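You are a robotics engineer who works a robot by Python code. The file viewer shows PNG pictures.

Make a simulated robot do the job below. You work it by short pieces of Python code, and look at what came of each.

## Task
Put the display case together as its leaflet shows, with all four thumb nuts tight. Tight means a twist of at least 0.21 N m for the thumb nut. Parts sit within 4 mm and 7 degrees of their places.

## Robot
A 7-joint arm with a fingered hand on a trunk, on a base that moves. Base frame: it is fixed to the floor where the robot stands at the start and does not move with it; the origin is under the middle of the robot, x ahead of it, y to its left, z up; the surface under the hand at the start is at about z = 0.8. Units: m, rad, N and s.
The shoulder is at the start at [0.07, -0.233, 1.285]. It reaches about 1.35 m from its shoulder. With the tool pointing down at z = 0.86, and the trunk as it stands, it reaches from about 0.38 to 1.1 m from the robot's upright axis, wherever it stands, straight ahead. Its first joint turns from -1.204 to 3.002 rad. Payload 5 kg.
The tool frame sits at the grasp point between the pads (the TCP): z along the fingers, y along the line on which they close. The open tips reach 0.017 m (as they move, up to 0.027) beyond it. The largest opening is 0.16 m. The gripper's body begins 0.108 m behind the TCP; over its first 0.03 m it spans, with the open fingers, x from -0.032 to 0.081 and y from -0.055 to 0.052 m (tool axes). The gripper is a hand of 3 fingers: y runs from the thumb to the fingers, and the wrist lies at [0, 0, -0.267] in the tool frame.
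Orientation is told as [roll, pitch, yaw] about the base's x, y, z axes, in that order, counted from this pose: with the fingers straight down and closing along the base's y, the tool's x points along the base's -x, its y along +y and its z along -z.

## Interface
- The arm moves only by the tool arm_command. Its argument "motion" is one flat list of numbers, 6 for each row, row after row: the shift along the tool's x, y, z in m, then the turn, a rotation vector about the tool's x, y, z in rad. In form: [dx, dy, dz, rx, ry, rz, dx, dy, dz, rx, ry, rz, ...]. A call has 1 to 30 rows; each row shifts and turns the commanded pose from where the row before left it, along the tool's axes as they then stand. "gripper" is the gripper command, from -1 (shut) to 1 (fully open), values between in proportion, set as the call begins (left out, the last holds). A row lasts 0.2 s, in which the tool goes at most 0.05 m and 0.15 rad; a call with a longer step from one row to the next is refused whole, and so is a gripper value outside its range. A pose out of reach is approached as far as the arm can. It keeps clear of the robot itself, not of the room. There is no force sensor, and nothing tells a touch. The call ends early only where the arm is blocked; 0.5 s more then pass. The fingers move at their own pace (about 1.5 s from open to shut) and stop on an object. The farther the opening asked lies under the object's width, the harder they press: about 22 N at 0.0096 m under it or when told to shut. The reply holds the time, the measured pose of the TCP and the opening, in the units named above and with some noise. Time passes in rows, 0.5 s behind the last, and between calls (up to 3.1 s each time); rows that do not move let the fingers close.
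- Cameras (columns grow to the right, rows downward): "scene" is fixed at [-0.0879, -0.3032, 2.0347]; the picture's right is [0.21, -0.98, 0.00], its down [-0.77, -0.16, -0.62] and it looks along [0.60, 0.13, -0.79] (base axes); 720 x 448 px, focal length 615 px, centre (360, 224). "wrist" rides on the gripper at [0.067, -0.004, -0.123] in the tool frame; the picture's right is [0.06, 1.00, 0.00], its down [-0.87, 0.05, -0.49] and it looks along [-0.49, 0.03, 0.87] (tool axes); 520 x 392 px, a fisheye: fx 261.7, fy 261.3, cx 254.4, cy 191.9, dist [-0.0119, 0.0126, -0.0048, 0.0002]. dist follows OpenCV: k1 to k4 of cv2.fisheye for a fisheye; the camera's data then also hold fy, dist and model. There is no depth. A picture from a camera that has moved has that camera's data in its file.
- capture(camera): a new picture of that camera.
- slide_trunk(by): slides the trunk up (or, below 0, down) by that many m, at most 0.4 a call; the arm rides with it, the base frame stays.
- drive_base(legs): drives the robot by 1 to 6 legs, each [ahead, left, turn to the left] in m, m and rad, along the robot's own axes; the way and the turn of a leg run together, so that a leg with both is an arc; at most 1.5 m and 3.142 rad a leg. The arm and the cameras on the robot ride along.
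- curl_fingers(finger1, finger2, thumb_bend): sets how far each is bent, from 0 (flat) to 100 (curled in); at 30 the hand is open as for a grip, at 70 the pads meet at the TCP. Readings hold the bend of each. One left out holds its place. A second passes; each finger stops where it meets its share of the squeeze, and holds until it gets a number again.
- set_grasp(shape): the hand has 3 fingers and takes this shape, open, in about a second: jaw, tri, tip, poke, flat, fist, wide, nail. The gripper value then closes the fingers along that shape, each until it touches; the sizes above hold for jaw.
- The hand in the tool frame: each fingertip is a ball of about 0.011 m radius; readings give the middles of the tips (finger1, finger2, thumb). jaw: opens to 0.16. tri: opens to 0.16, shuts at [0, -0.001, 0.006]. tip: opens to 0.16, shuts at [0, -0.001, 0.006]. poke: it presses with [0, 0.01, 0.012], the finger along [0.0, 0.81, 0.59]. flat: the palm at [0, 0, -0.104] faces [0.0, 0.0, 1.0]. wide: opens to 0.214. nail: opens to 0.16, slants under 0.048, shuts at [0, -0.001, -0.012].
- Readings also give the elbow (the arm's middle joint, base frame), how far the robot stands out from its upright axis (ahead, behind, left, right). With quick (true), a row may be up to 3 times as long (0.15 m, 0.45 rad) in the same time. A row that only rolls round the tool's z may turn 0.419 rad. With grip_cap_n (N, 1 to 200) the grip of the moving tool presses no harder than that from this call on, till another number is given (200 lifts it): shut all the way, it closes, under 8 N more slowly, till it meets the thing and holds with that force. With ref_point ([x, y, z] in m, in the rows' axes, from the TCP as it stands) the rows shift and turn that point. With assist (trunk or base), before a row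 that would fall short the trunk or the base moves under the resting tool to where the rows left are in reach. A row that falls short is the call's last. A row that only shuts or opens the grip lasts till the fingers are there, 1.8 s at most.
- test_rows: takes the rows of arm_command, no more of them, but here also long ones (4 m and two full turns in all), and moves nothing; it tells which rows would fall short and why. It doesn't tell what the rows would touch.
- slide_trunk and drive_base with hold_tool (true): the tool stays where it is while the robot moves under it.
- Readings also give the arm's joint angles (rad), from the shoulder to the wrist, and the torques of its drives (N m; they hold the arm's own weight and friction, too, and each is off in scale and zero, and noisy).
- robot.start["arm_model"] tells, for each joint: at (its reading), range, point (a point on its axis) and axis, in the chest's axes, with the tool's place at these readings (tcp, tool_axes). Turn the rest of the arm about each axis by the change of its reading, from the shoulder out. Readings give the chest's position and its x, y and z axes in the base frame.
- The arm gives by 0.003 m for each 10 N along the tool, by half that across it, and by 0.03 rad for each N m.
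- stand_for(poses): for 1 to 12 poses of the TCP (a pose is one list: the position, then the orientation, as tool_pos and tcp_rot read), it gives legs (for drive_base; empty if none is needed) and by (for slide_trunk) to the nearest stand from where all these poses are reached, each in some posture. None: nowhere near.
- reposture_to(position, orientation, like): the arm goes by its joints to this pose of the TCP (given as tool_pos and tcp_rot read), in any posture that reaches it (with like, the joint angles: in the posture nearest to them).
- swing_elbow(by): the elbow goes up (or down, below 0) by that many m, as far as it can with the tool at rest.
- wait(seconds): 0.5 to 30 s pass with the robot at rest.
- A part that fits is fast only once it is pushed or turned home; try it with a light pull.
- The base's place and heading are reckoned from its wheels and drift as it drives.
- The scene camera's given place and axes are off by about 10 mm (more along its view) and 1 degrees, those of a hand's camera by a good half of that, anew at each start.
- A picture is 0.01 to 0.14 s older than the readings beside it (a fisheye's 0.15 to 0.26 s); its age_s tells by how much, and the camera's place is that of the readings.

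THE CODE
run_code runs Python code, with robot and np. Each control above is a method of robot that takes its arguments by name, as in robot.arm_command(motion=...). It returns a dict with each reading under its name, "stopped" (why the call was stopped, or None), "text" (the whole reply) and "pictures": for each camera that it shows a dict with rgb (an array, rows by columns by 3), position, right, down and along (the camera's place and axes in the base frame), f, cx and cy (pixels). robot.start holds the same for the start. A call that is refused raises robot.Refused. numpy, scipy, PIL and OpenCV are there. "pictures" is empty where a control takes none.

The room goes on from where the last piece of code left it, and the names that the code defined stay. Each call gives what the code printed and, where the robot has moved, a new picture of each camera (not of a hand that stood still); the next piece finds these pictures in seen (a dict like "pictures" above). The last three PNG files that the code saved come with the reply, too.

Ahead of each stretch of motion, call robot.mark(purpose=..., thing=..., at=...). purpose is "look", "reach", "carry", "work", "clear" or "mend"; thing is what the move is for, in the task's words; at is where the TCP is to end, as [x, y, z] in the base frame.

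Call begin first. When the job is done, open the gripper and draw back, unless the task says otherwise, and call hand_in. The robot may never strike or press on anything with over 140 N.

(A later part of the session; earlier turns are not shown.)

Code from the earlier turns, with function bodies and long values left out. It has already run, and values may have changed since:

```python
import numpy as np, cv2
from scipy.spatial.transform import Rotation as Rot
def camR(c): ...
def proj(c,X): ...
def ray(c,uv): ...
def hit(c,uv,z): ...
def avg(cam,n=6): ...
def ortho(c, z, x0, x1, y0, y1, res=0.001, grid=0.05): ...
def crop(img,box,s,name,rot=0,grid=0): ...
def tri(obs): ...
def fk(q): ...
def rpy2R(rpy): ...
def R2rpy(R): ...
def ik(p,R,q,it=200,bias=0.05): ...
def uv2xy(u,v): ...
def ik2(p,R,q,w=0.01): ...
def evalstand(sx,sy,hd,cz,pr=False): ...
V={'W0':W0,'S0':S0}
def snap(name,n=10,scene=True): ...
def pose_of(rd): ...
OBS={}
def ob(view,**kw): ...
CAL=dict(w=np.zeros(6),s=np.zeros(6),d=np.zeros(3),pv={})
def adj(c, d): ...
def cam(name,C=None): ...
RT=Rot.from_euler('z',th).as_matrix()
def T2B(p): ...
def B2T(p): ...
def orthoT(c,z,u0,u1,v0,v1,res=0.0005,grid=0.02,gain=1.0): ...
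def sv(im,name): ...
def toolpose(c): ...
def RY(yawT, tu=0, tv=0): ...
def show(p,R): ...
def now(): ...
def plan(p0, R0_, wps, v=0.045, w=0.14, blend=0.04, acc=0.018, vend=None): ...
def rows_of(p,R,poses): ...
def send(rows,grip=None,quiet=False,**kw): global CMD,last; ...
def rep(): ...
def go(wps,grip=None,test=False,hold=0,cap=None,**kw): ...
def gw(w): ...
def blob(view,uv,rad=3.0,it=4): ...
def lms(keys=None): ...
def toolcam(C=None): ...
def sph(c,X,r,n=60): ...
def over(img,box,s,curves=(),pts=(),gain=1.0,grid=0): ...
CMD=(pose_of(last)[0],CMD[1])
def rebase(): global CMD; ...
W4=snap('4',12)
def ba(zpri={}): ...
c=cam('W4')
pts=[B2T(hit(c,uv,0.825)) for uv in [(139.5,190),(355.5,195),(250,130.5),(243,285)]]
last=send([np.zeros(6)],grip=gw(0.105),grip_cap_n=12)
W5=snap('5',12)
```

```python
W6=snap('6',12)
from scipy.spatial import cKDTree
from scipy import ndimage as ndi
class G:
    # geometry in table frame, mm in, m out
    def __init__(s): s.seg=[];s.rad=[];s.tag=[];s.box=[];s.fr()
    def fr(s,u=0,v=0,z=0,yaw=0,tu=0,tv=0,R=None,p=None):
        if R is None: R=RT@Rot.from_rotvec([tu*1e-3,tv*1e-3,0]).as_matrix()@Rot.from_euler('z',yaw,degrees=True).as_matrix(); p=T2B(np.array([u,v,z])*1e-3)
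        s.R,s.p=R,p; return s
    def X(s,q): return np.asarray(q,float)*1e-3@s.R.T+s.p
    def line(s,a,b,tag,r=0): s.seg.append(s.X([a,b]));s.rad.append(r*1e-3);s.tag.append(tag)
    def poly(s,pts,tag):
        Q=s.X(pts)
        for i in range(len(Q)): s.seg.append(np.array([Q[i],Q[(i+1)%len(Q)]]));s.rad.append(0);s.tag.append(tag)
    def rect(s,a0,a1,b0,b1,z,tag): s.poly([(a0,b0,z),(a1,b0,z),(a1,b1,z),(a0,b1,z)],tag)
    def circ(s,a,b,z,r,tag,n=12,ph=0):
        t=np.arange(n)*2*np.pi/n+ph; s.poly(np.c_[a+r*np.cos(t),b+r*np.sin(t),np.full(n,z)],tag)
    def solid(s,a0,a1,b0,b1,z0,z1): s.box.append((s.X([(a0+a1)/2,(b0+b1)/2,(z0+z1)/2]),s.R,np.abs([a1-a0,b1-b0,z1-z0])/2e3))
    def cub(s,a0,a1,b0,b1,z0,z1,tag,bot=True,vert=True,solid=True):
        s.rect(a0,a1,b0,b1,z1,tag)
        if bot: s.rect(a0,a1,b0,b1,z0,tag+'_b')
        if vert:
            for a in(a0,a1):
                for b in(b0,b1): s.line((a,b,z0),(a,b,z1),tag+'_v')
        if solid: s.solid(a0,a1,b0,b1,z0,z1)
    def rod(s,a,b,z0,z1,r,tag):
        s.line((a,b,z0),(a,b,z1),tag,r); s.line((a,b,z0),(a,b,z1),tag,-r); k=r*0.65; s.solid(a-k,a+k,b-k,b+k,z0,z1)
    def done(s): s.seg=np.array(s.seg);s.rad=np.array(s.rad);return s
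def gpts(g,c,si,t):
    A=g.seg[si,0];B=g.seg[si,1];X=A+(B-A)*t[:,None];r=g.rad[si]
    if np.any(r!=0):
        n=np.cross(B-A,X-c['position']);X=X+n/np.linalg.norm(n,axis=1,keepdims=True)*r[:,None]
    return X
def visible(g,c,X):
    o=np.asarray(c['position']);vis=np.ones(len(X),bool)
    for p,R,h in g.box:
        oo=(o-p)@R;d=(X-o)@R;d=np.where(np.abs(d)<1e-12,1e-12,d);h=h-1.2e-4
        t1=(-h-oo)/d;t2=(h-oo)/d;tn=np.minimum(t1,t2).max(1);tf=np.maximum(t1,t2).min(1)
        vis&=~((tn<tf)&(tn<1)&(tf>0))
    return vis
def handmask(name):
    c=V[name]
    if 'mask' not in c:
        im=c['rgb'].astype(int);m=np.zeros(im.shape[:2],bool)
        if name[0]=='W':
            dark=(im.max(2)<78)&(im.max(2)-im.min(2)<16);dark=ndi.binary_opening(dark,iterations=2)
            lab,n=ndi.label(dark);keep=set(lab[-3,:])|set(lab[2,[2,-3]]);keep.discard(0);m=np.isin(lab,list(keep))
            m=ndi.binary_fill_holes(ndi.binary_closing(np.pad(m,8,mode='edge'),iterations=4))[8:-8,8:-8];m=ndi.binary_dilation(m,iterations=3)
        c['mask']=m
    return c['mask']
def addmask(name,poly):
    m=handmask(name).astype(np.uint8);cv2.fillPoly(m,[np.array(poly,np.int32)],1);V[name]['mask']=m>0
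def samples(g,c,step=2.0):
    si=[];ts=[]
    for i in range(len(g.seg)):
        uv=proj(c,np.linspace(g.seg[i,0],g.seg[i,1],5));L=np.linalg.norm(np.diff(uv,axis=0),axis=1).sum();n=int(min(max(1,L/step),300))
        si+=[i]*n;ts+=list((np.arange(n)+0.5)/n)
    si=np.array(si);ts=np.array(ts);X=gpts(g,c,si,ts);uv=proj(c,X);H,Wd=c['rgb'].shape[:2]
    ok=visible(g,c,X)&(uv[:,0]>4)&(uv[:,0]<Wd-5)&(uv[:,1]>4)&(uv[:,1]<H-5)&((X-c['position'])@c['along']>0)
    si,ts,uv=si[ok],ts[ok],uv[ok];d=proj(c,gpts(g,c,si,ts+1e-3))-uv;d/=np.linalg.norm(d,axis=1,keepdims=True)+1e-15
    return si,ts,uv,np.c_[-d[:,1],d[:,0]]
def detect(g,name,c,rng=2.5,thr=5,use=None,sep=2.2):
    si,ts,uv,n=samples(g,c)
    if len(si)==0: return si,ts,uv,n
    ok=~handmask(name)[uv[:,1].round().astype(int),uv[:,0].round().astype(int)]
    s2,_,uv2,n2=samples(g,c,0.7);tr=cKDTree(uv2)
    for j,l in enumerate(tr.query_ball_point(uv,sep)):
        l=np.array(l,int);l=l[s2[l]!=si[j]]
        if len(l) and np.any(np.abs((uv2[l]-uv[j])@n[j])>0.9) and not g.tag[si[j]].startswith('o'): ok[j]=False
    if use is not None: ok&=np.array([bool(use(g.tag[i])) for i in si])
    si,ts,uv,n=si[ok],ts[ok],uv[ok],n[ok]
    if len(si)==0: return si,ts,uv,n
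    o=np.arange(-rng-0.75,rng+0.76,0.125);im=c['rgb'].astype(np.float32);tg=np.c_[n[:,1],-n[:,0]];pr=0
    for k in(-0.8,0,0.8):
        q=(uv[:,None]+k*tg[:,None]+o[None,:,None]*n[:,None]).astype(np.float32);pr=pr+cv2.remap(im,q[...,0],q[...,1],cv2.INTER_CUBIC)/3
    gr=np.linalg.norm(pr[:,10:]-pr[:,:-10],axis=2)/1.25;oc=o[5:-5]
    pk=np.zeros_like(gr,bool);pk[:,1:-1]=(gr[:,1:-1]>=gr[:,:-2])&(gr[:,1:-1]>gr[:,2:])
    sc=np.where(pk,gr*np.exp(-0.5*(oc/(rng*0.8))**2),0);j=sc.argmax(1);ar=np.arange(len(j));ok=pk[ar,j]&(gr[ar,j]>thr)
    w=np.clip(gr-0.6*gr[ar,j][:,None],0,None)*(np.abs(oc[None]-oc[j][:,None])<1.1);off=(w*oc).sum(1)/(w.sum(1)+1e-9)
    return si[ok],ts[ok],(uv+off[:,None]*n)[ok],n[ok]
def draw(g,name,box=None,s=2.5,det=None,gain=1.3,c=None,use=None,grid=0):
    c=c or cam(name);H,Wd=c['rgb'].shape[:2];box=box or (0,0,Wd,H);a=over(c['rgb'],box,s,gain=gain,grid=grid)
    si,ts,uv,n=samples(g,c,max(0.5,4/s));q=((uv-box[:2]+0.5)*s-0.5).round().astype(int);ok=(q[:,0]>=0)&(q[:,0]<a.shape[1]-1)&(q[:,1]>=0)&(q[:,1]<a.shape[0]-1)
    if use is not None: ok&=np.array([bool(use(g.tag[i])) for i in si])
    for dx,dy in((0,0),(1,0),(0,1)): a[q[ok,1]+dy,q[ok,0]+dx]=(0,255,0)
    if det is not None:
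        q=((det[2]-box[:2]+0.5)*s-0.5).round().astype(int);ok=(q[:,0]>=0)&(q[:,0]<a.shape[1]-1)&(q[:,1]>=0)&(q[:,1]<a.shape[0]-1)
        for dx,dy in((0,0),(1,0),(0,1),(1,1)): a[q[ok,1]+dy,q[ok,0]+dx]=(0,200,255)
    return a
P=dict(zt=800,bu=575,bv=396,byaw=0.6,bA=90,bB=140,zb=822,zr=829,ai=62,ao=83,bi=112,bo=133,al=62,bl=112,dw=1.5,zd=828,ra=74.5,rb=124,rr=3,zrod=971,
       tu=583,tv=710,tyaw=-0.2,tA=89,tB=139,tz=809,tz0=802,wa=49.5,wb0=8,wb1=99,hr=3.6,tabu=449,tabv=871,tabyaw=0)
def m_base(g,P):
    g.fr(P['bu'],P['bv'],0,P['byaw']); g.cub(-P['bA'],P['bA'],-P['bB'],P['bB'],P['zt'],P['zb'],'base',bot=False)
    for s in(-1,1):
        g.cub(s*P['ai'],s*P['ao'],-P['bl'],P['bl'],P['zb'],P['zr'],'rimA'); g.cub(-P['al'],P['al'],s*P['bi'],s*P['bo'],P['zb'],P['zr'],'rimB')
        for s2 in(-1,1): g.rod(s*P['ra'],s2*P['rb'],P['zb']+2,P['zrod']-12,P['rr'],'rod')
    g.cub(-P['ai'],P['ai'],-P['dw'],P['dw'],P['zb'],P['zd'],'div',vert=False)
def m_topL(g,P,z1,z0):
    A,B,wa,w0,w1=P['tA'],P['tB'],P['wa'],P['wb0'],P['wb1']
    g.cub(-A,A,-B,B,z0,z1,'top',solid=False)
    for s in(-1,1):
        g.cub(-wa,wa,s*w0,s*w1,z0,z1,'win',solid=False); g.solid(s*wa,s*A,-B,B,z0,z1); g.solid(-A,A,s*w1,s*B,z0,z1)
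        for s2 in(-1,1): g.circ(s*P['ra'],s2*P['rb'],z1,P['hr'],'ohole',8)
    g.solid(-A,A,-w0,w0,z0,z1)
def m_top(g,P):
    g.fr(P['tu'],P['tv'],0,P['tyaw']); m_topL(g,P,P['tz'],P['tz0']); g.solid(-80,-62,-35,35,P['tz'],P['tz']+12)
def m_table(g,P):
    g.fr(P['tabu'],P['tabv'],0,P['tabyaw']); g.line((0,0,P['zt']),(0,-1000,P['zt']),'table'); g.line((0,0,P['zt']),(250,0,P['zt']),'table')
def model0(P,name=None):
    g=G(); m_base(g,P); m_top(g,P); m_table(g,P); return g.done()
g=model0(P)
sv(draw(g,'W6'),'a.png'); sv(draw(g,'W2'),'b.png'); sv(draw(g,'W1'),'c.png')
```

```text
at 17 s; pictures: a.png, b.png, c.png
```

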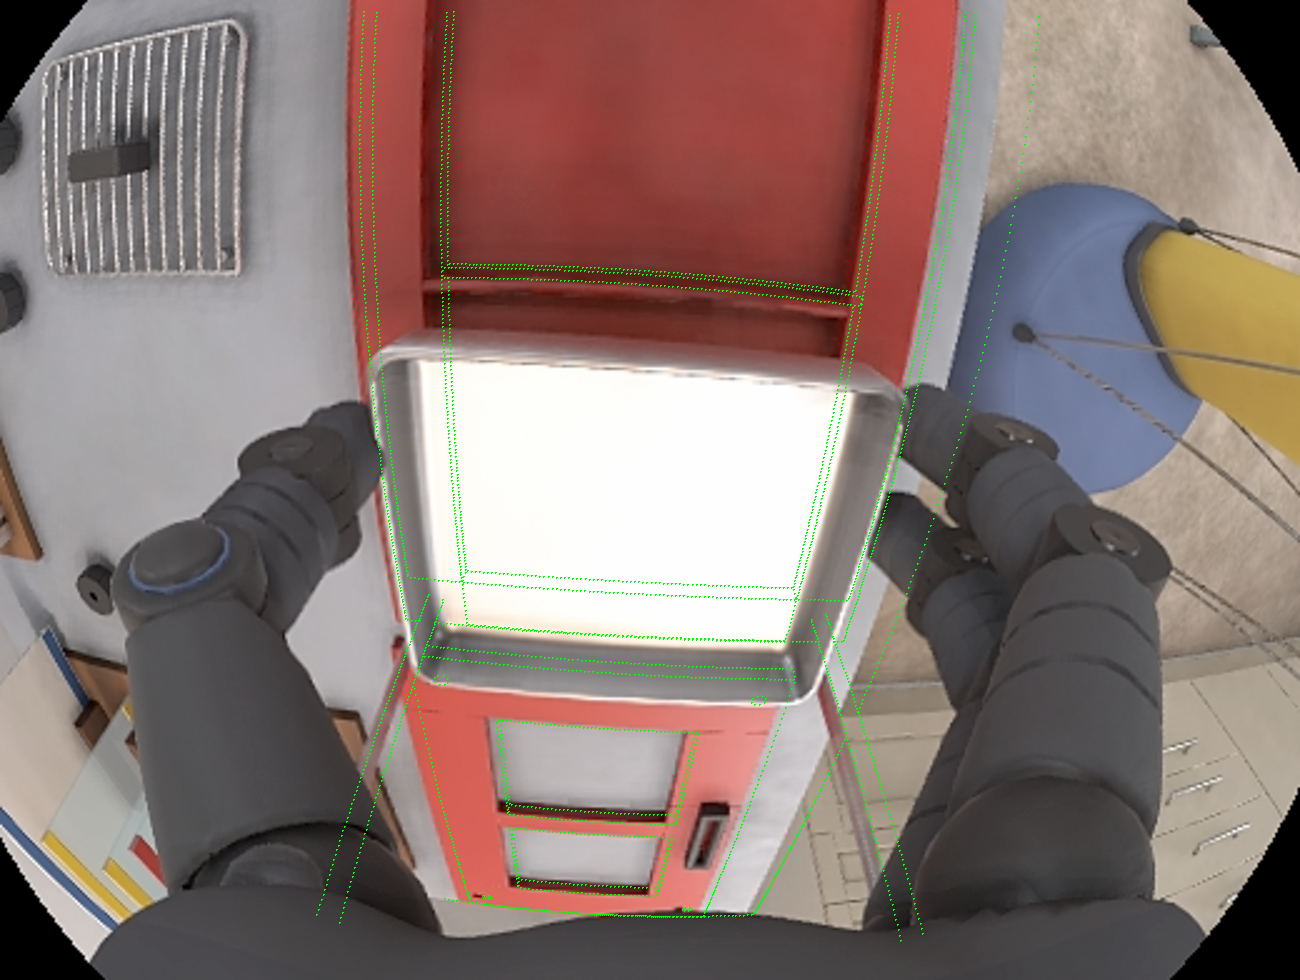

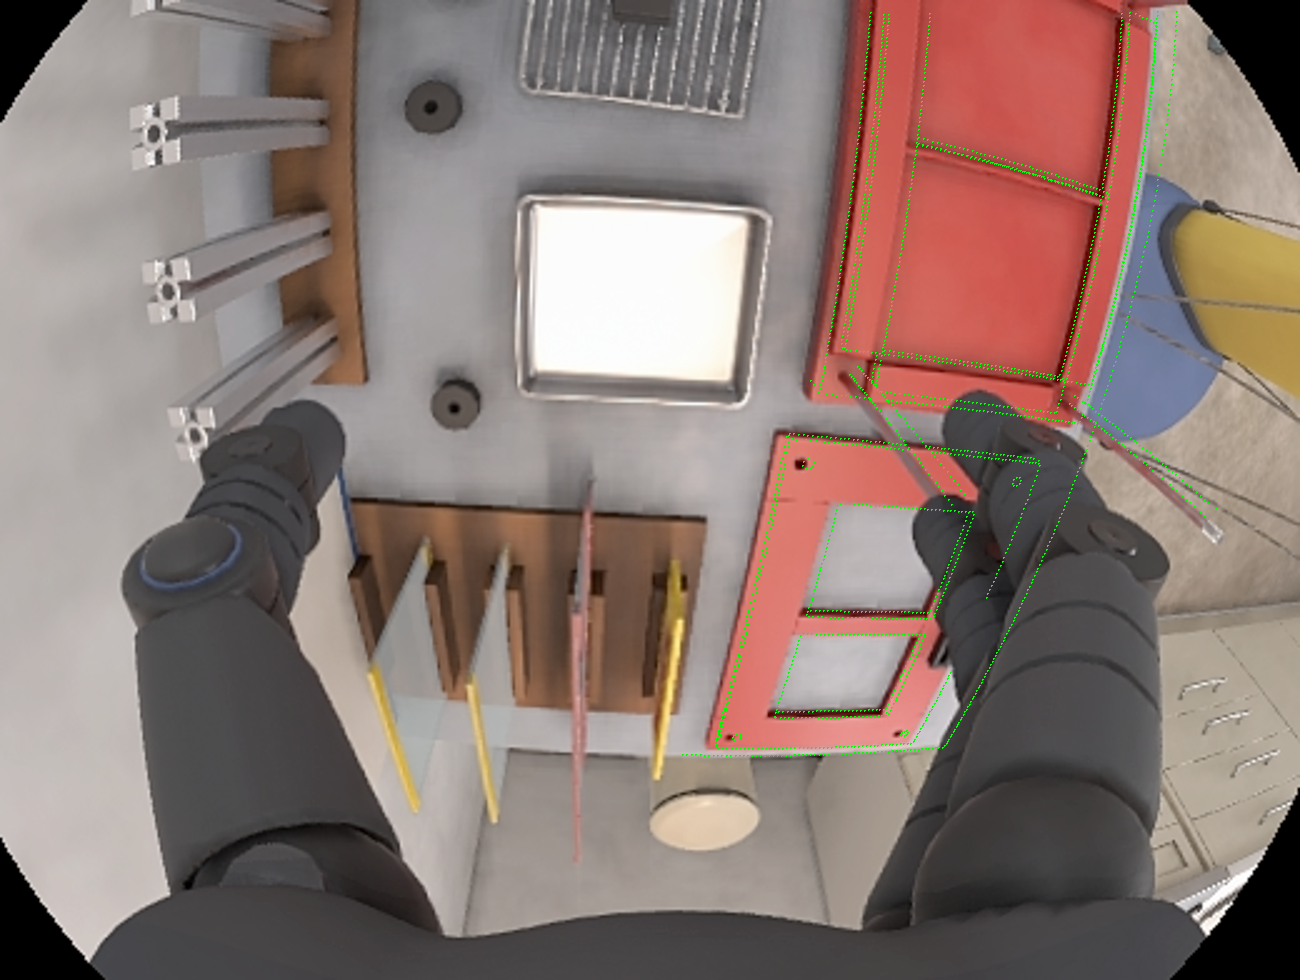

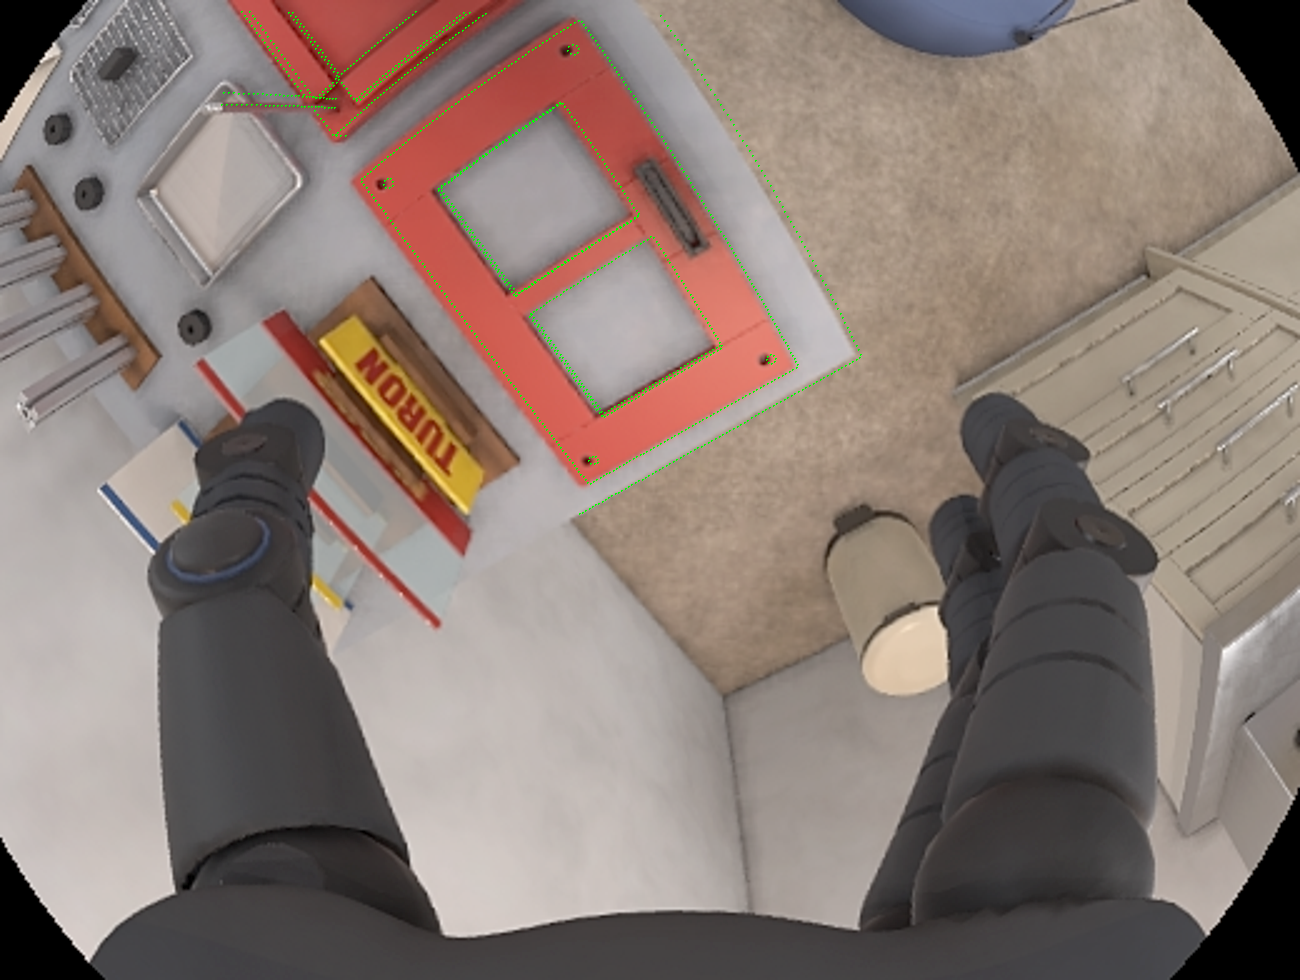

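```python
def mpoints(P):
    g=G();d={}
    g.fr(P['tu'],P['tv'],0,P['tyaw'])
    for n,(s,t) in dict(FL=(-1,1),BL=(1,1),BR=(1,-1),FR=(-1,-1)).items():
        d['h'+n]=g.X((s*P['ra'],t*P['rb'],P['tz'])); d['w'+n]=g.X((s*P['wa'],t*P['wb1'],P['tz']))
    g.fr(P['bu'],P['bv'],0,P['byaw'])
    for n,(s,t) in dict(FL=(-1,1),BL=(1,1),BR=(1,-1),FR=(-1,-1)).items():
        d['r'+n+'t']=g.X((s*P['ra'],t*P['rb'],P['zrod'])); d['r'+n+'b']=g.X((s*P['ra'],t*P['rb'],P['zb']))
    d['rimA']=g.X((P['ao'],P['bl'],P['zr'])); d['rimB']=g.X((P['ai'],P['bl'],P['zr'])); d['rimD']=g.X((P['ai'],0,P['zd'])); d['rimE']=g.X((-P['ai'],0,P['zd']))
    d['tabFL']=g.fr(P['tabu'],P['tabv'],0,0).X((0,0,P['zt']))
    return d
ob('W6',rimD=(170.3,114.4),rimE=(338.5,125.5),hBL=(191.5,358),hFL=(271,363.5),wBR=(194.8,286.5),wFR=(273.5,292.3))
CAL['k']=np.zeros(5)
def cam(name,C=None):
    C=C or CAL; c=V[name]
    if name[0]=='S':
        c=adj(c,C['s']+C['pv'].get(name,0)); c['f']=c['f']*(1+C['k'][4]); return c
    c=adj(c,C['w']+C['pv'].get(name,0)); k=C['k']
    c['f']=c['f']*(1+k[0]);c['fy']=c['fy']*(1+k[0]);c['cx']=c['cx']+k[1]*262;c['cy']=c['cy']+k[2]*262;c['dist']=np.array(c['dist'])+[k[3],0,0,0]
    if name=='W0':
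        Rz=Rot.from_euler('z',C['d'][2]).as_matrix(); c['position']=Rz@c['position']+np.r_[C['d'][:2],0]
        c['right'],c['down'],c['along']=camR(c)@Rz.T
    return c
PVS={}  # per view prior (m, rad)
PRI=dict(w0=np.array([-1.5,0,-5,0,0,0])*1e-3,w=np.r_[.002,.004,.006,[.008]*3],k=np.array([.004,.003,.003,.004,.003]))
def fit(model,P,free,views,cal='',rngs=(2.5,1.5),use=None,pts=None,pri={},pv=True,sig=0.3,thr=5,verbose=True,extra=None,sep=2.2):
    P=dict(P); P0=dict(P)
    pvv=[v for v in views if pv and (v[0]=='W')]
    sl={};x=[P[k] for k in free];n=len(x)
    for k in cal: sl[k]=slice(len(x),len(x)+len(CAL[k])); x+=list(CAL[k]*1e3)
    for v in pvv: sl[v]=slice(len(x),len(x)+6); x+=list(CAL['pv'].get(v,np.zeros(6))*1e3)
    x=np.array(x,float)
    def un(x):
        Q=dict(P);Q.update(zip(free,x[:n]));C=dict(CAL);C['pv']=dict(CAL['pv'])
        for k in cal: C[k]=x[sl[k]]*1e-3
        for v in pvv: C['pv'][v]=x[sl[v]]*1e-3
        return Q,C
    def geo(Q):
        if getattr(model,'perview',False): return {v:model(Q,v) for v in views}
        g=model(Q); return {v:g for v in views}
    for rng in rngs:
        Q,C=un(x);gs=geo(Q);D={}
        for v in views:
            D[v]=detect(gs[v],v,cam(v,C),rng,thr,(lambda t:use(t,v)) if use else None,sep) if rng else (np.zeros(0,int),np.zeros(0),np.zeros((0,2)),np.zeros((0,2)))
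        def ev(gs,mp,C,v):
            si,ts,uv,nn=D[v];c=cam(v,C);r=((proj(c,gpts(gs[v],c,si,ts))-uv)*nn).sum(1) if len(si) else np.zeros(0)
            pr=[(proj(c,mp[k])-OBS[k][v]) for k in mp if k in OBS and v in OBS[k]]
            return r,(np.concatenate(pr) if pr else np.zeros(0))
        def priors(Q,C):
            r=[[(Q[k]-m)/s for k,(m,s) in pri.items()],[(Q[k]-P0[k])/15 for k in free]]
            if 'w' in cal: r.append((C['w']-PRI['w0'])/PRI['w'])
            if 'k' in cal: r.append(C['k']/PRI['k'])
            if 's' in cal: r.append(C['s']/np.r_[.012,.012,.03,[.02]*3])
            if 'd' in cal: r.append(C['d']/.015)
            for v in pvv: a,b=PVS.get(v,(.0007,.0015)); r.append(C['pv'][v]/np.r_[[a]*3,[b]*3])
            if extra: r.append(extra(Q,C))
            return np.concatenate(r)
        for it in range(5):
            Q,C=un(x);gs=geo(Q);mp=pts(Q) if pts else {};base={v:ev(gs,mp,C,v) for v in views};Wt={}
            for v in views:
                e,p=base[v];si=D[v][0];cnt=np.bincount(si)[si] if len(si) else np.zeros(0)
                sc=max(0.35,(rng or 1)*0.25)
                Wt[v]=(1/sig/np.sqrt(1+cnt/5.)/(1+(e/sc)**2)**0.75,1/(1.0 if rng else 0.6)/np.sqrt(1+(p/2)**2))
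            cat=lambda b,pr:np.concatenate([np.r_[b[v][0]*Wt[v][0],b[v][1]*Wt[v][1]] for v in views]+[pr])
            r0=cat(base,priors(Q,C));J=np.zeros((len(r0),len(x)))
            for j in range(len(x)):
                xx=x.copy();xx[j]+=0.01;Q2,C2=un(xx);only=[v for v in pvv if sl[v].start<=j<sl[v].stop]
                g2,m2=(geo(Q2),pts(Q2) if pts else {}) if j<n else (gs,mp)
                b={v:(ev(g2,m2,C2,v) if (not only or v in only) else base[v]) for v in views};J[:,j]=(cat(b,priors(Q2,C2))-r0)/0.01
            Hh=J.T@J;dx=-np.linalg.solve(Hh+1e-9*np.eye(len(x)),J.T@r0);x=x+dx
            if np.abs(dx).max()<0.02: break
    Q,C=un(x);CAL.update(C);sd=np.sqrt(np.diag(np.linalg.inv(Hh+1e-9*np.eye(len(x)))));gs=geo(Q)
    if verbose:
        print(', '.join('%s %.2f(%.2f)'%(k,Q[k],s) for k,s in zip(free,sd)))
        for k in cal: print(' ',k,x[sl[k]].round(2),'+-',sd[sl[k]].round(1))
        for v in views:
            e=ev(gs,{},C,v)[0]; print('  ',v,'n',len(e),'med %.2f'%(np.median(np.abs(e)) if len(e) else 0),'in %.2f'%(np.mean(np.abs(e)<0.5) if len(e) else 0),(x[sl[v]].round(1) if v in pvv else ''))
    fit.D=D;fit.sd=dict(zip(free,sd));return Q
PVS.update(W0=(.001,.002),W1=(.002,.003),W2=(.002,.003),W3=(.003,.003),W4=(.001,.002))
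addmask('W6',[(146,132),(365,145),(335,288),(160,280)]); addmask('W5',[(146,132),(365,145),(335,288),(160,280)]); addmask('W4',[(133,125),(367,140),(335,290),(155,282)])
P['tabyaw']=0.6
P=fit(model0,P,['bu','bv','byaw','zb','zr','zd','ai','ao','bl','ra','rb','zrod','tu','tv','tyaw','tz','wa','wb1','tabu','tabv'],['S1','W0','W1','W2','W3','W4','W6'],cal='wsd',rngs=(0,),pts=lambda Q:mpoints(Q),pri=dict(tz=(809,3)))
```

```text
bu 577.30(1.97), bv 400.94(3.09), byaw 1.17(0.31), zb 821.30(2.59), zr 828.24(2.74), zd 828.12(2.64), ai 63.23(0.45), ao 86.65(0.82), bl 109.88(0.79), ra 74.82(0.39), rb 124.04(0.61), zrod 970.05(2.59), tu 584.95(2.27), tv 710.79(3.01), tyaw -0.01(0.29), tz 808.75(2.46), wa 49.46(0.40), wb1 98.71(0.59), tabu 449.53(3.14), tabv 870.10(3.74)
  w [-0.76 -0.25 -7.03  3.24  4.62 -7.23] +- [1.8 2.7 3.  2.4 3.1 4.2]
  s [-0. -0.  0.  0.  0. -0.] +- [12. 12. 30. 20. 20. 20.]
  d [4.03 9.09 6.17] +- [4.  5.  3.7]
   S1 n 0 med 0.00 in 0.00 
   W0 n 0 med 0.00 in 0.00 [ 0.   0.   0.  -0.   0.2  0.1]
   W1 n 0 med 0.00 in 0.00 [ 0.2  0.4  0.8 -0.8  0.5  1.8]
   W2 n 0 med 0.00 in 0.00 [-0.9 -0.3  0.2 -1.7 -1.1 -1.7]
   W3 n 0 med 0.00 in 0.00 [-0.   2.1 -3.6  0.2  0.8  0.9]
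   W4 n 0 med 0.00 in 0.00 [ 0.2 -0.7  0.2  0.6  0.1 -0.3]
   W6 n 0 med 0.00 in 0.00 [ 0.1  0.2 -0.   0.4 -0.  -0.4]
at 17 s; pictures: none, as the robot has not moved
```

```python
CAL['s']=np.array([-4.6,-11.8,2.4,14.7,3.4,-10.5])*1e-3
VS=['S0','W0','W1','W2','W3','W4','W6']
P=fit(model0,P,['bu','bv','byaw','zb','zr','zd','ai','ao','bl','ra','rb','zrod','tu','tv','tyaw','tz','wa','wb1','tabu','tabv'],VS,cal='wsd',rngs=(0,),pts=lambda Q:mpoints(Q),pri=dict(tz=(809,3)),verbose=False)
P.update(bi=P['bl'],al=P['ai'],bo=P['bl']+23,bA=92,bB=142,tabyaw=1.0,tz0=P['tz']-7)
fr0=['bu','bv','byaw','bA','bB','zb','zr','zd','ai','ao','bi','bo','bl','al','dw','ra','rb','rr','zrod','tu','tv','tyaw','tA','tB','tz','tz0','wa','wb0','wb1','hr','tabu','tabv','tabyaw','zt']
P=fit(model0,P,fr0,VS,cal='wsd',rngs=(3.5,2.5,1.5),pts=lambda Q:mpoints(Q),pri=dict(zt=(800,1.5)))
g=model0(P)
sv(draw(g,'W6',det=fit.D['W6']),'a.png'); sv(draw(g,'W2',(280,0,520,310),4,det=fit.D['W2']),'b.png'); sv(draw(g,'S0',(140,150,400,350),5,det=fit.D['S0']),'c.png')
```

```text
bu 578.22(1.82), bv 399.93(2.77), byaw 1.18(0.21), bA 91.03(0.31), bB 140.73(0.50), zb 820.57(1.41), zr 828.77(1.41), zd 826.72(1.48), ai 63.87(0.22), ao 85.64(0.29), bi 113.63(0.40), bo 135.34(0.49), bl 109.37(0.42), al 59.83(0.26), dw 1.03(0.11), ra 74.74(0.25), rb 124.46(0.42), rr 2.63(0.04), zrod 971.64(1.73), tu 585.37(1.98), tv 710.30(2.69), tyaw 0.02(0.21), tA 91.57(0.32), tB 141.31(0.49), tz 809.76(1.41), tz0 800.34(1.41), wa 49.93(0.19), wb0 8.66(0.11), wb1 99.76(0.36), hr 3.92(0.07), tabu 449.23(2.44), tabv 870.35(3.02), tabyaw 1.15(0.21), zt 799.88(1.40)
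  w [-0.97 -1.08 -7.72  1.21  5.34 -7.87] +- [1.7 2.3 2.1 1.  2.1 3.3]
  s [ -6.65 -13.63  16.69  15.38   3.95 -12.57] +- [4.8 3.5 5.9 2.  2.6 3.1]
  d [ 5.62 11.21  5.67] +- [3.3 3.7 2.3]
   S0 n 761 med 0.14 in 0.90 
   W0 n 601 med 0.14 in 0.89 [ 0.  -0.1  0.2 -0.9 -1.1 -0.5]
   W1 n 690 med 0.11 in 0.91 [-0.   0.4 -0.1 -1.3 -0.   0.9]
   W2 n 952 med 0.12 in 0.97 [-2.5 -0.3  1.  -1.2  2.3  0.5]
   W3 n 1031 med 0.10 in 0.89 [-1.2  2.3 -3.2  1.2  4.1  2.7]
   W4 n 676 med 0.12 in 0.89 [ 0.4 -1.   0.4 -0.7 -0.   1.8]
   W6 n 866 med 0.11 in 0.91 [ 0.2  0.4 -0.2  1.2 -0.8 -2. ]
at 17 s; pictures: a.png, b.png, c.png
```

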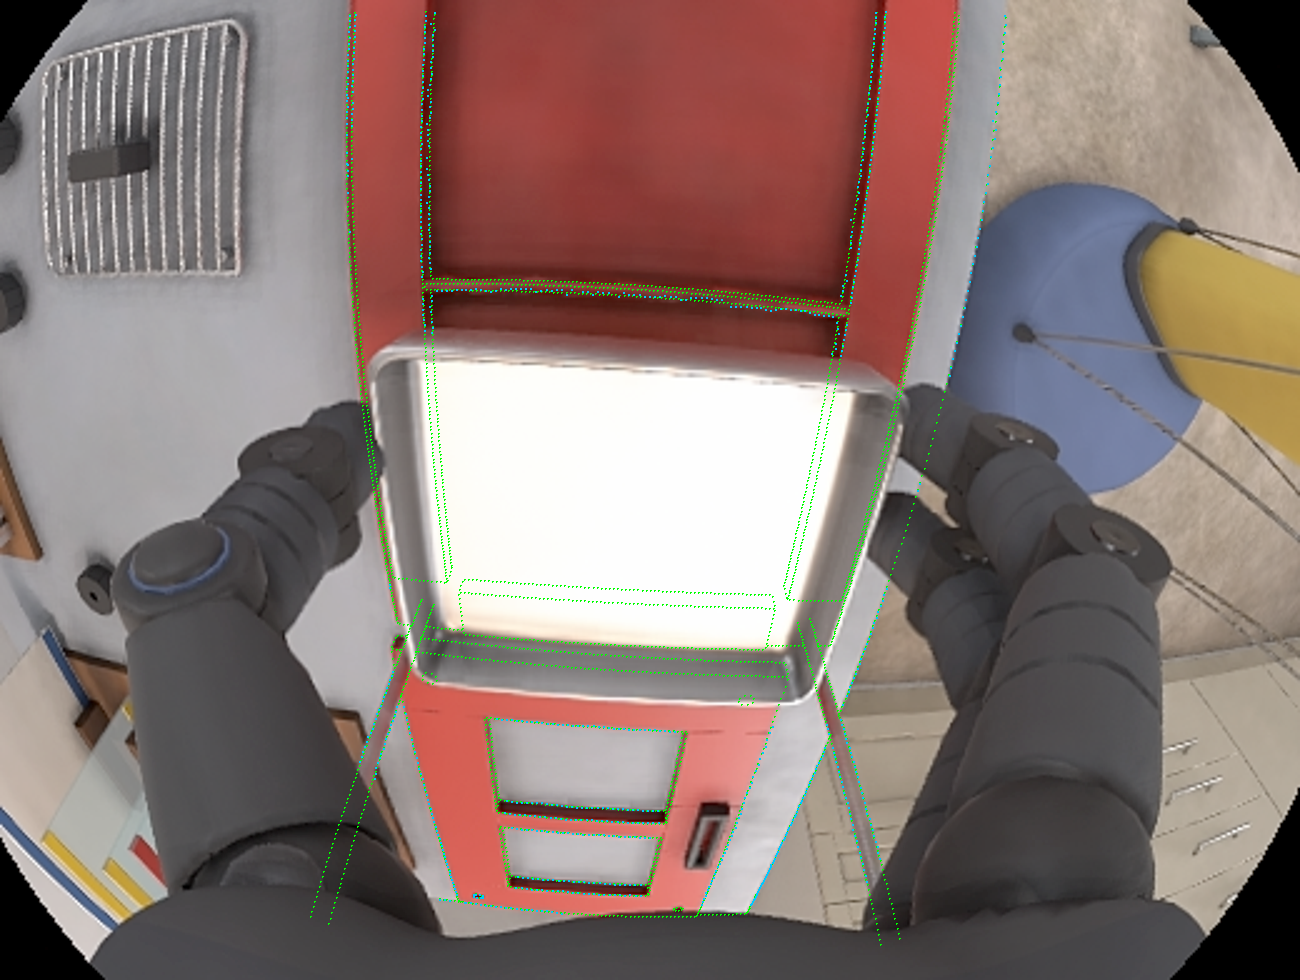

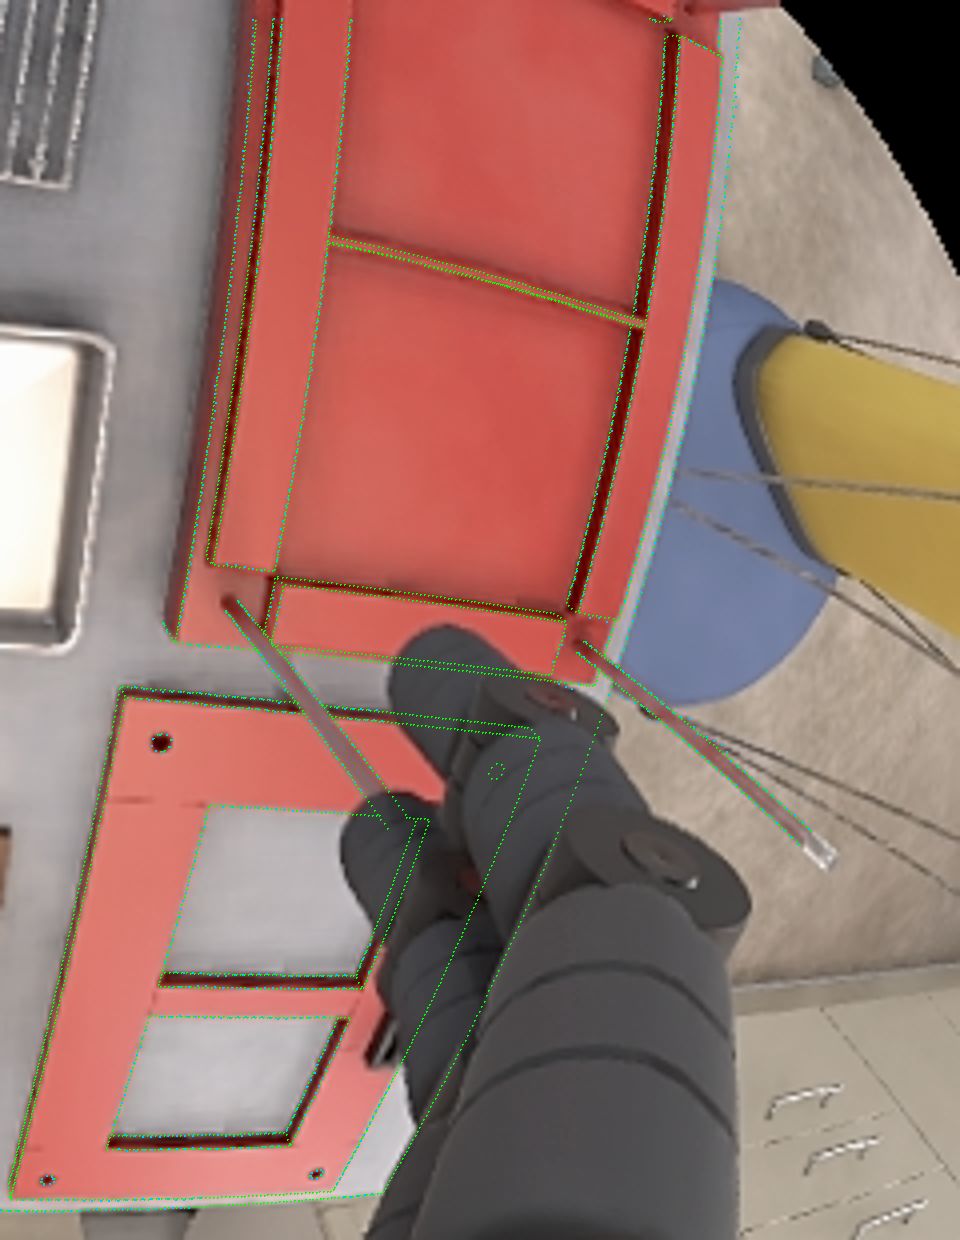

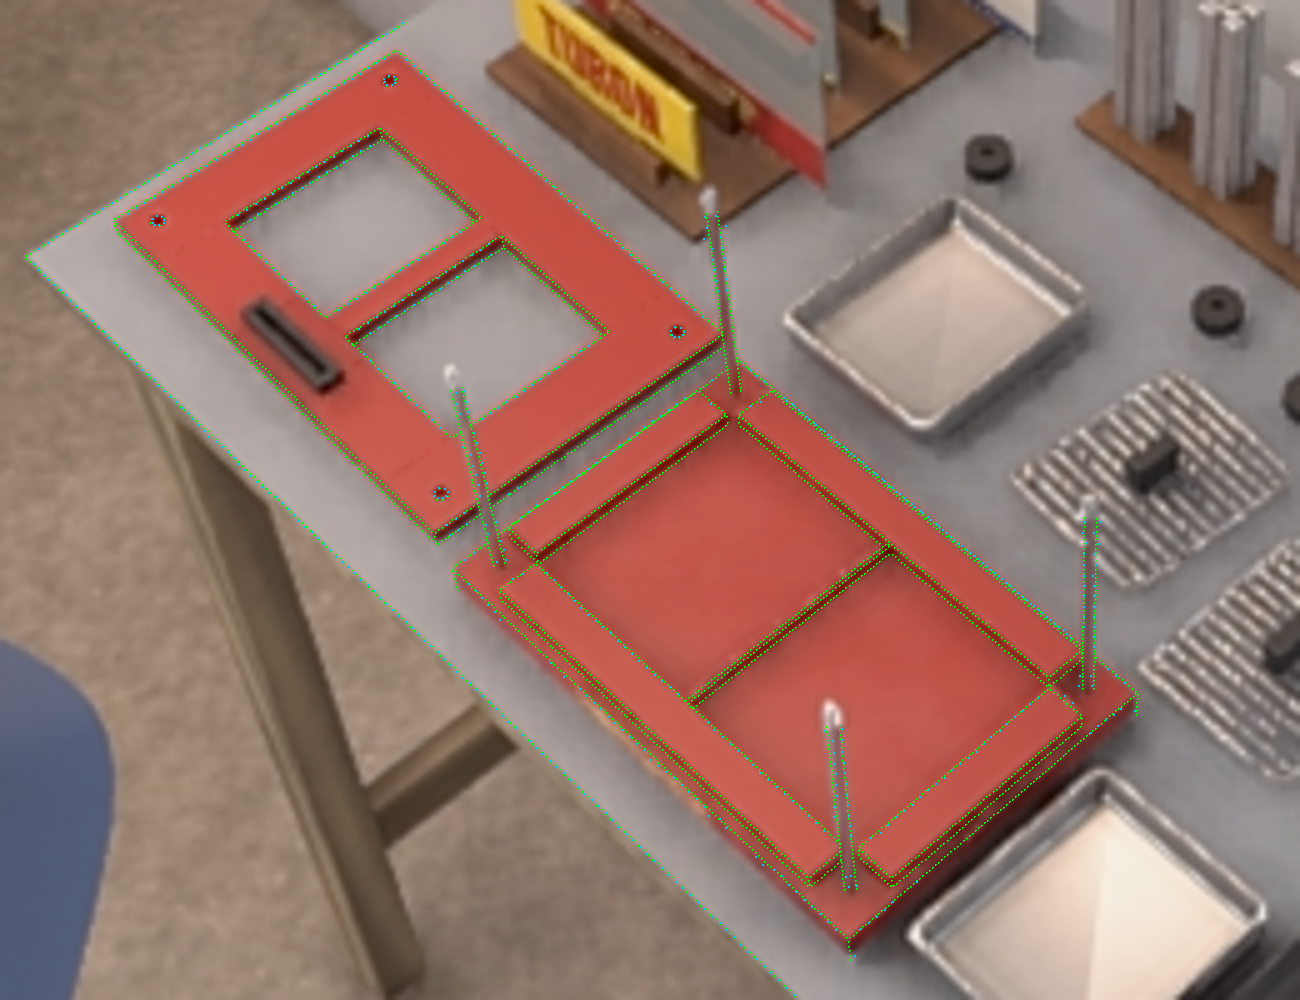

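```python
sv(np.vstack([np.hstack([orthoT(cam(v),z,0.68,0.85,0.42,0.60,0.0004,0.01) for v in('S0','W1','W2')]) for z in (0.822,0.825)]),'a.png')
zz=now()[0][2]
sv(np.hstack([orthoT(cam('W5'),0.823,0.69,0.84,0.45,0.60,0.00025,0.01),orthoT(cam('W6'),0.823+zz-0.823,0.50,0.65,0.375,0.525,0.00025,0.01)]),'b.png')
def BP(a,b,z=0):  # base-local mm -> table m
    return B2T(G().fr(P['bu'],P['bv'],0,P['byaw']).X((a,b,z)))
print(BP(0,57.5),BP(0,-57.5),show(*now()))
```

```text
[0.57703602 0.45741655 0.        ] [0.57940294 0.34244091 0.        ] uvz [575.8 428.9 885.9] yaw 90.62 zaxis(u,v) [-2.7 -3.2] mrad
at 17 s; pictures: a.png, b.png
```

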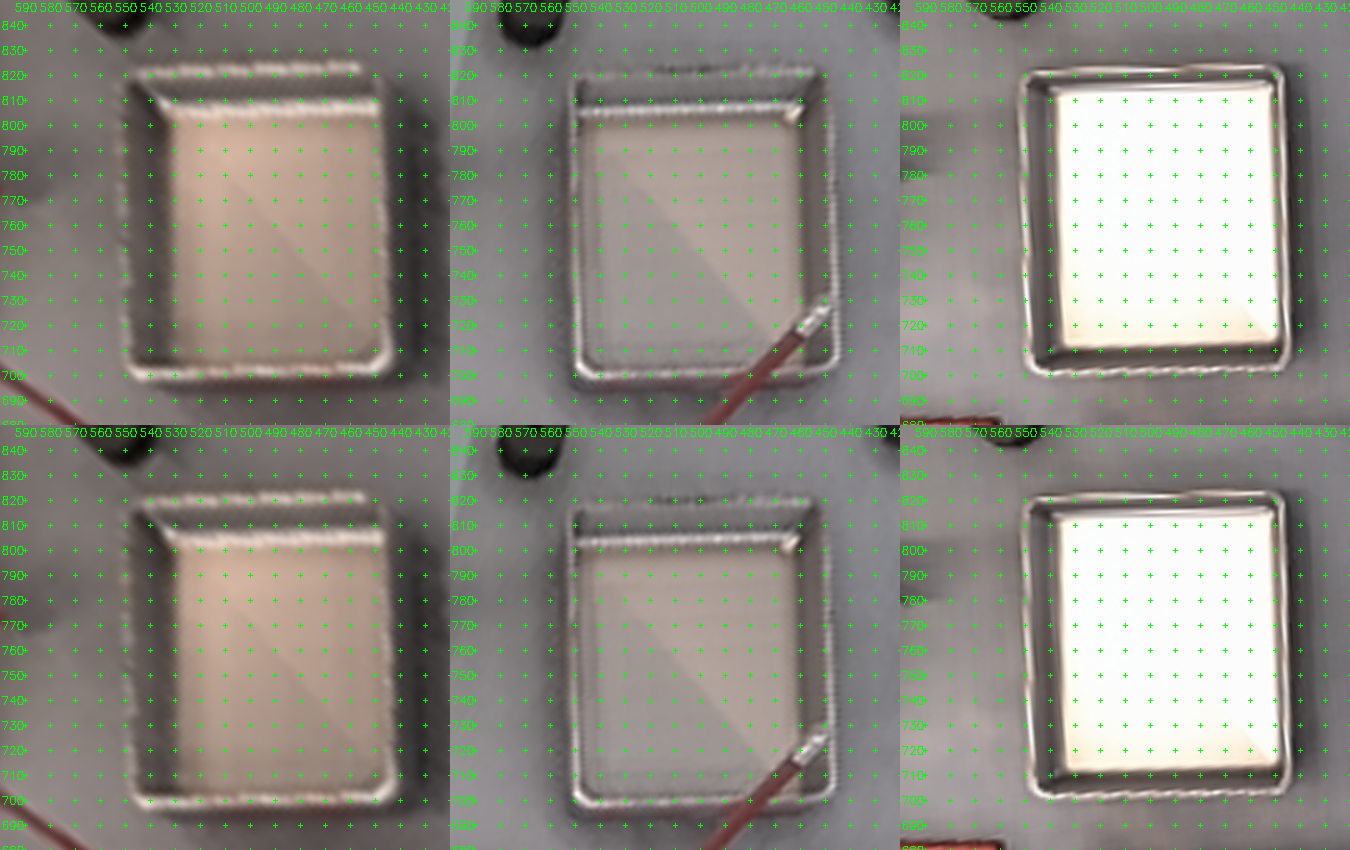

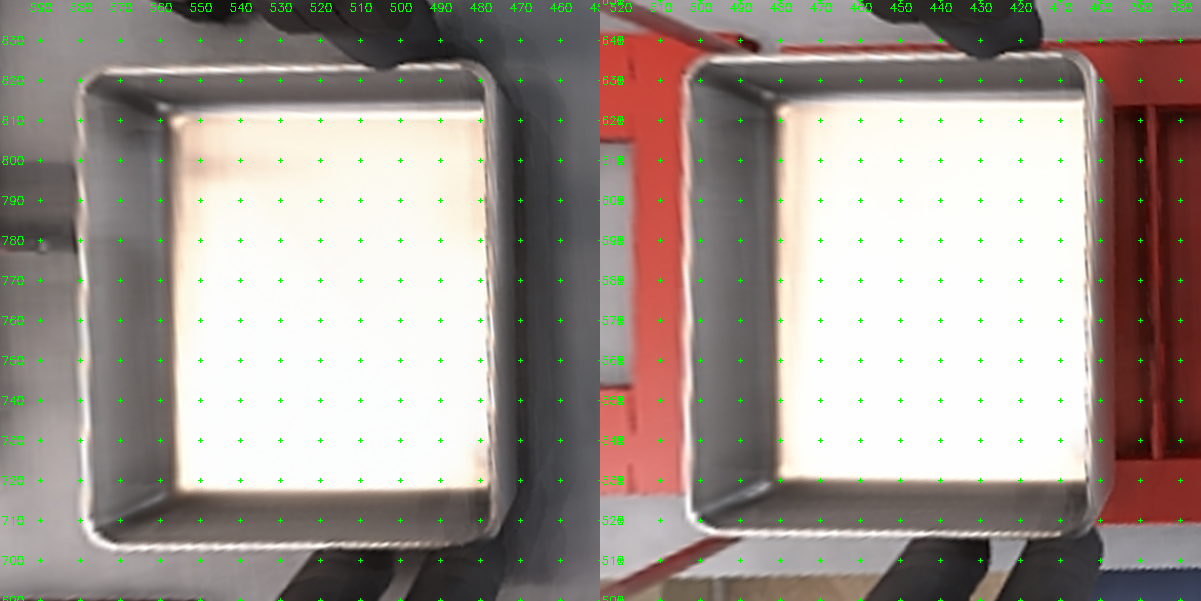

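```python
def rel(du=0,dv=0,dz=0,dyaw=0):
    # target = commanded pose shifted (mm, deg) in table axes
    return (B2T(CMD[0])+np.array([du,dv,dz])*1e-3, Rot.from_euler('z',dyaw,degrees=True).as_matrix()@CMD[1])
go([rel(0.5,4.9,-25,0.55),rel(0.5,4.9,846.0-885.8,0.55)],v=[0.02,0.008],blend=0.005,hold=1)
print(show(*now()))
W7=snap('7',6)
sv(draw(model0(P),'W7'),'a.png')
```

```text
t 17.9 cmd  uvz [574.5 434.9 845.2] yaw 91.05 zaxis(u,v) [0. 0.] mrad
   meas uvz [575.3 435.6 847.8] yaw 90.85 zaxis(u,v) [-7.  -3.1] mrad w 0.1168 bend [41.0, 41.0, 40.0]
   q [0.0, 2.039, -0.7, 2.103, -0.761, 0.096, -0.25] tau [11.43, 66.97, 12.81, -3.43, 0.07, -0.01, 0.11]
uvz [574.7 435.6 848. ] yaw 90.72 zaxis(u,v) [-4.3 -3.5] mrad
at 18 s; pictures: scene, wrist, a.png
```

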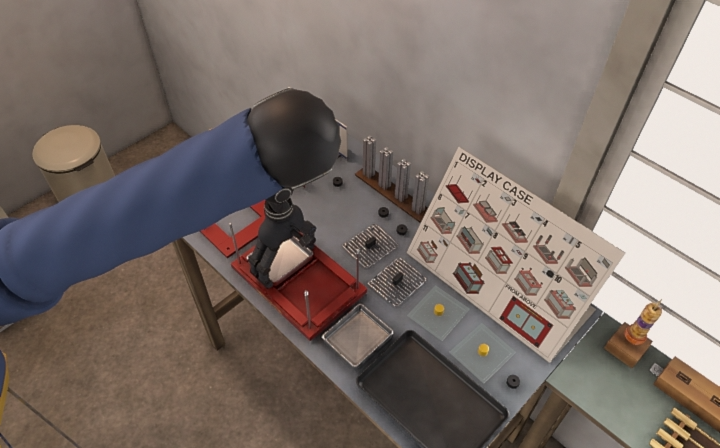

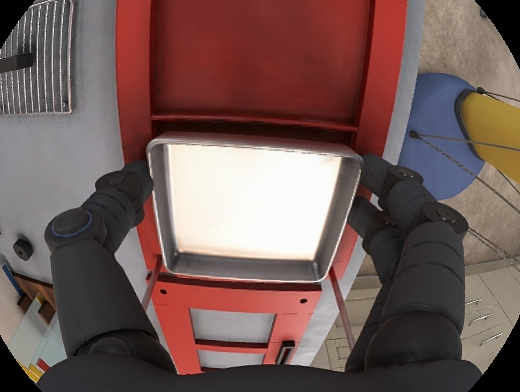

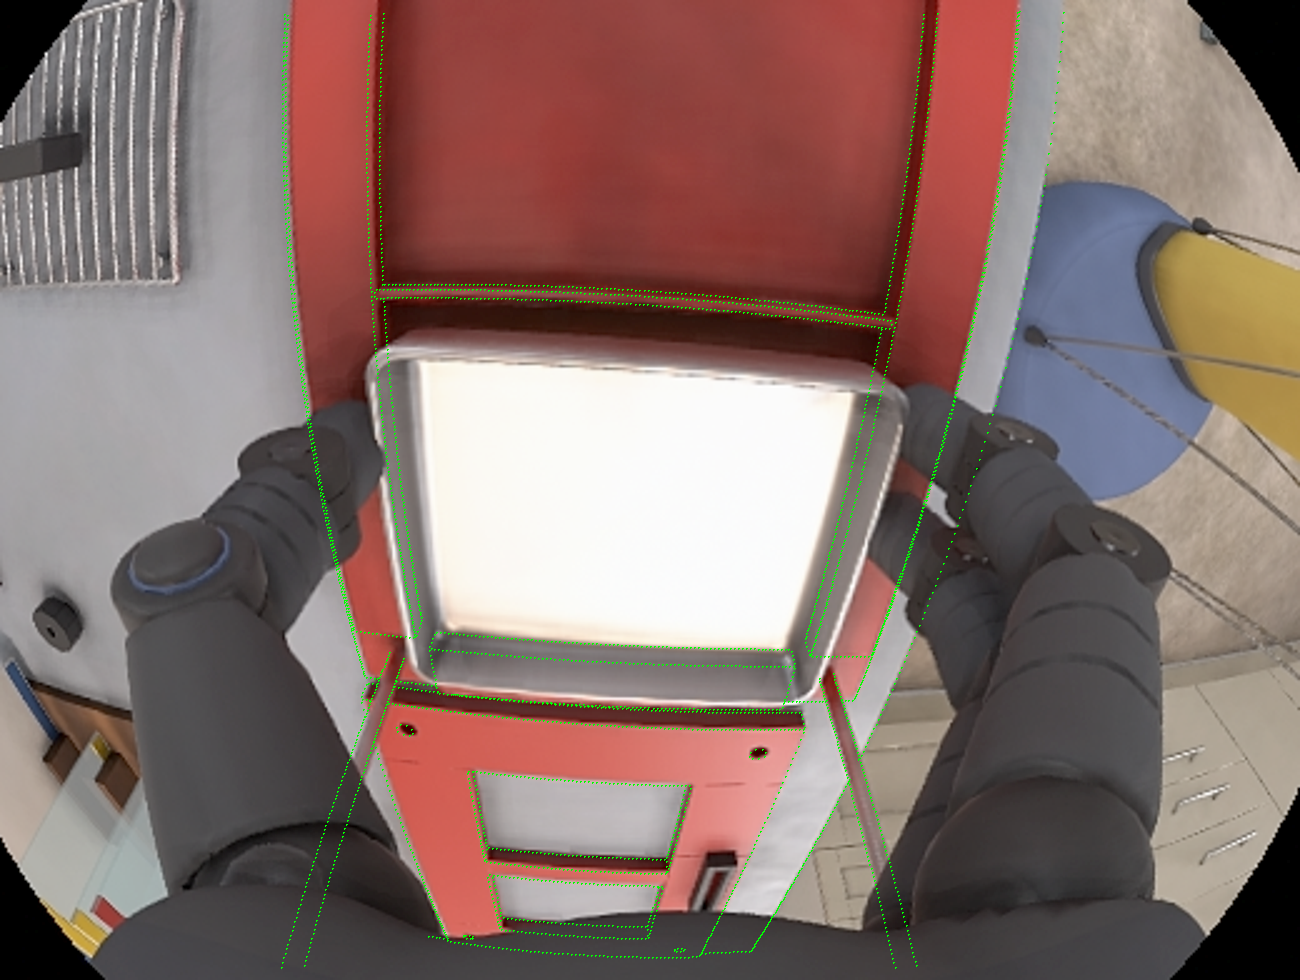

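```python
go([rel(1.2,-1.6,-3,0.3)],v=0.005)
robot.mark(purpose='clear',thing='first tray',at=list(T2B((0.576,0.43,1.0))))
send([np.zeros(6)],grip=gw(0.138))
rebase()
robot.mark(purpose='reach',thing='second tray',at=list(T2B((0.575,0.19,0.823))))
go([((0.577,0.42,1.015),91),((0.577,0.20,1.015),91)],blend=0.05,hold=2)
W8=snap('8',10)
sv(draw(model0(P),'W8'),'a.png')
```

```text
t 18.4 cmd  uvz [575.7 433.3 842.2] yaw 91.35 zaxis(u,v) [0. 0.] mrad
   meas uvz [575.9 433.8 845.3] yaw 91.20 zaxis(u,v) [-9.1  4.8] mrad w 0.1169 bend [41.0, 41.0, 40.0]
   q [0.003, 2.039, -0.71, 2.096, -0.752, 0.101, -0.265] tau [9.37, 63.41, 9.52, -3.55, -1.01, -0.4, -0.05]
t 19.9 cmd  uvz [575.7 433.3 842.2] yaw 91.35 zaxis(u,v) [0. 0.] mrad
   meas uvz [575.7 434.2 845.1] yaw 91.31 zaxis(u,v) [-2.  2.] mrad w 0.1422 bend [34.0, 34.0, 34.0]
   q [0.005, 2.037, -0.716, 2.1, -0.747, 0.091, -0.265] tau [9.94, 64.08, 11.63, -3.2, -0.04, 0.04, 0.02]
t 23.2 cmd  uvz [ 577.  200. 1015.] yaw 91.00 zaxis(u,v) [0. 0.] mrad
   meas uvz [ 577.8  198.2 1014.1] yaw 90.85 zaxis(u,v) [-3.9 -4.1] mrad w 0.1367 bend [36.0, 36.0, 36.0]
   q [0.346, 2.416, -1.194, 2.037, -0.649, 0.433, -0.627] tau [-2.13, 60.3, 10.2, -11.02, -0.18, 0.0, 0.11]
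at 23 s; pictures: scene, wrist, a.png
```

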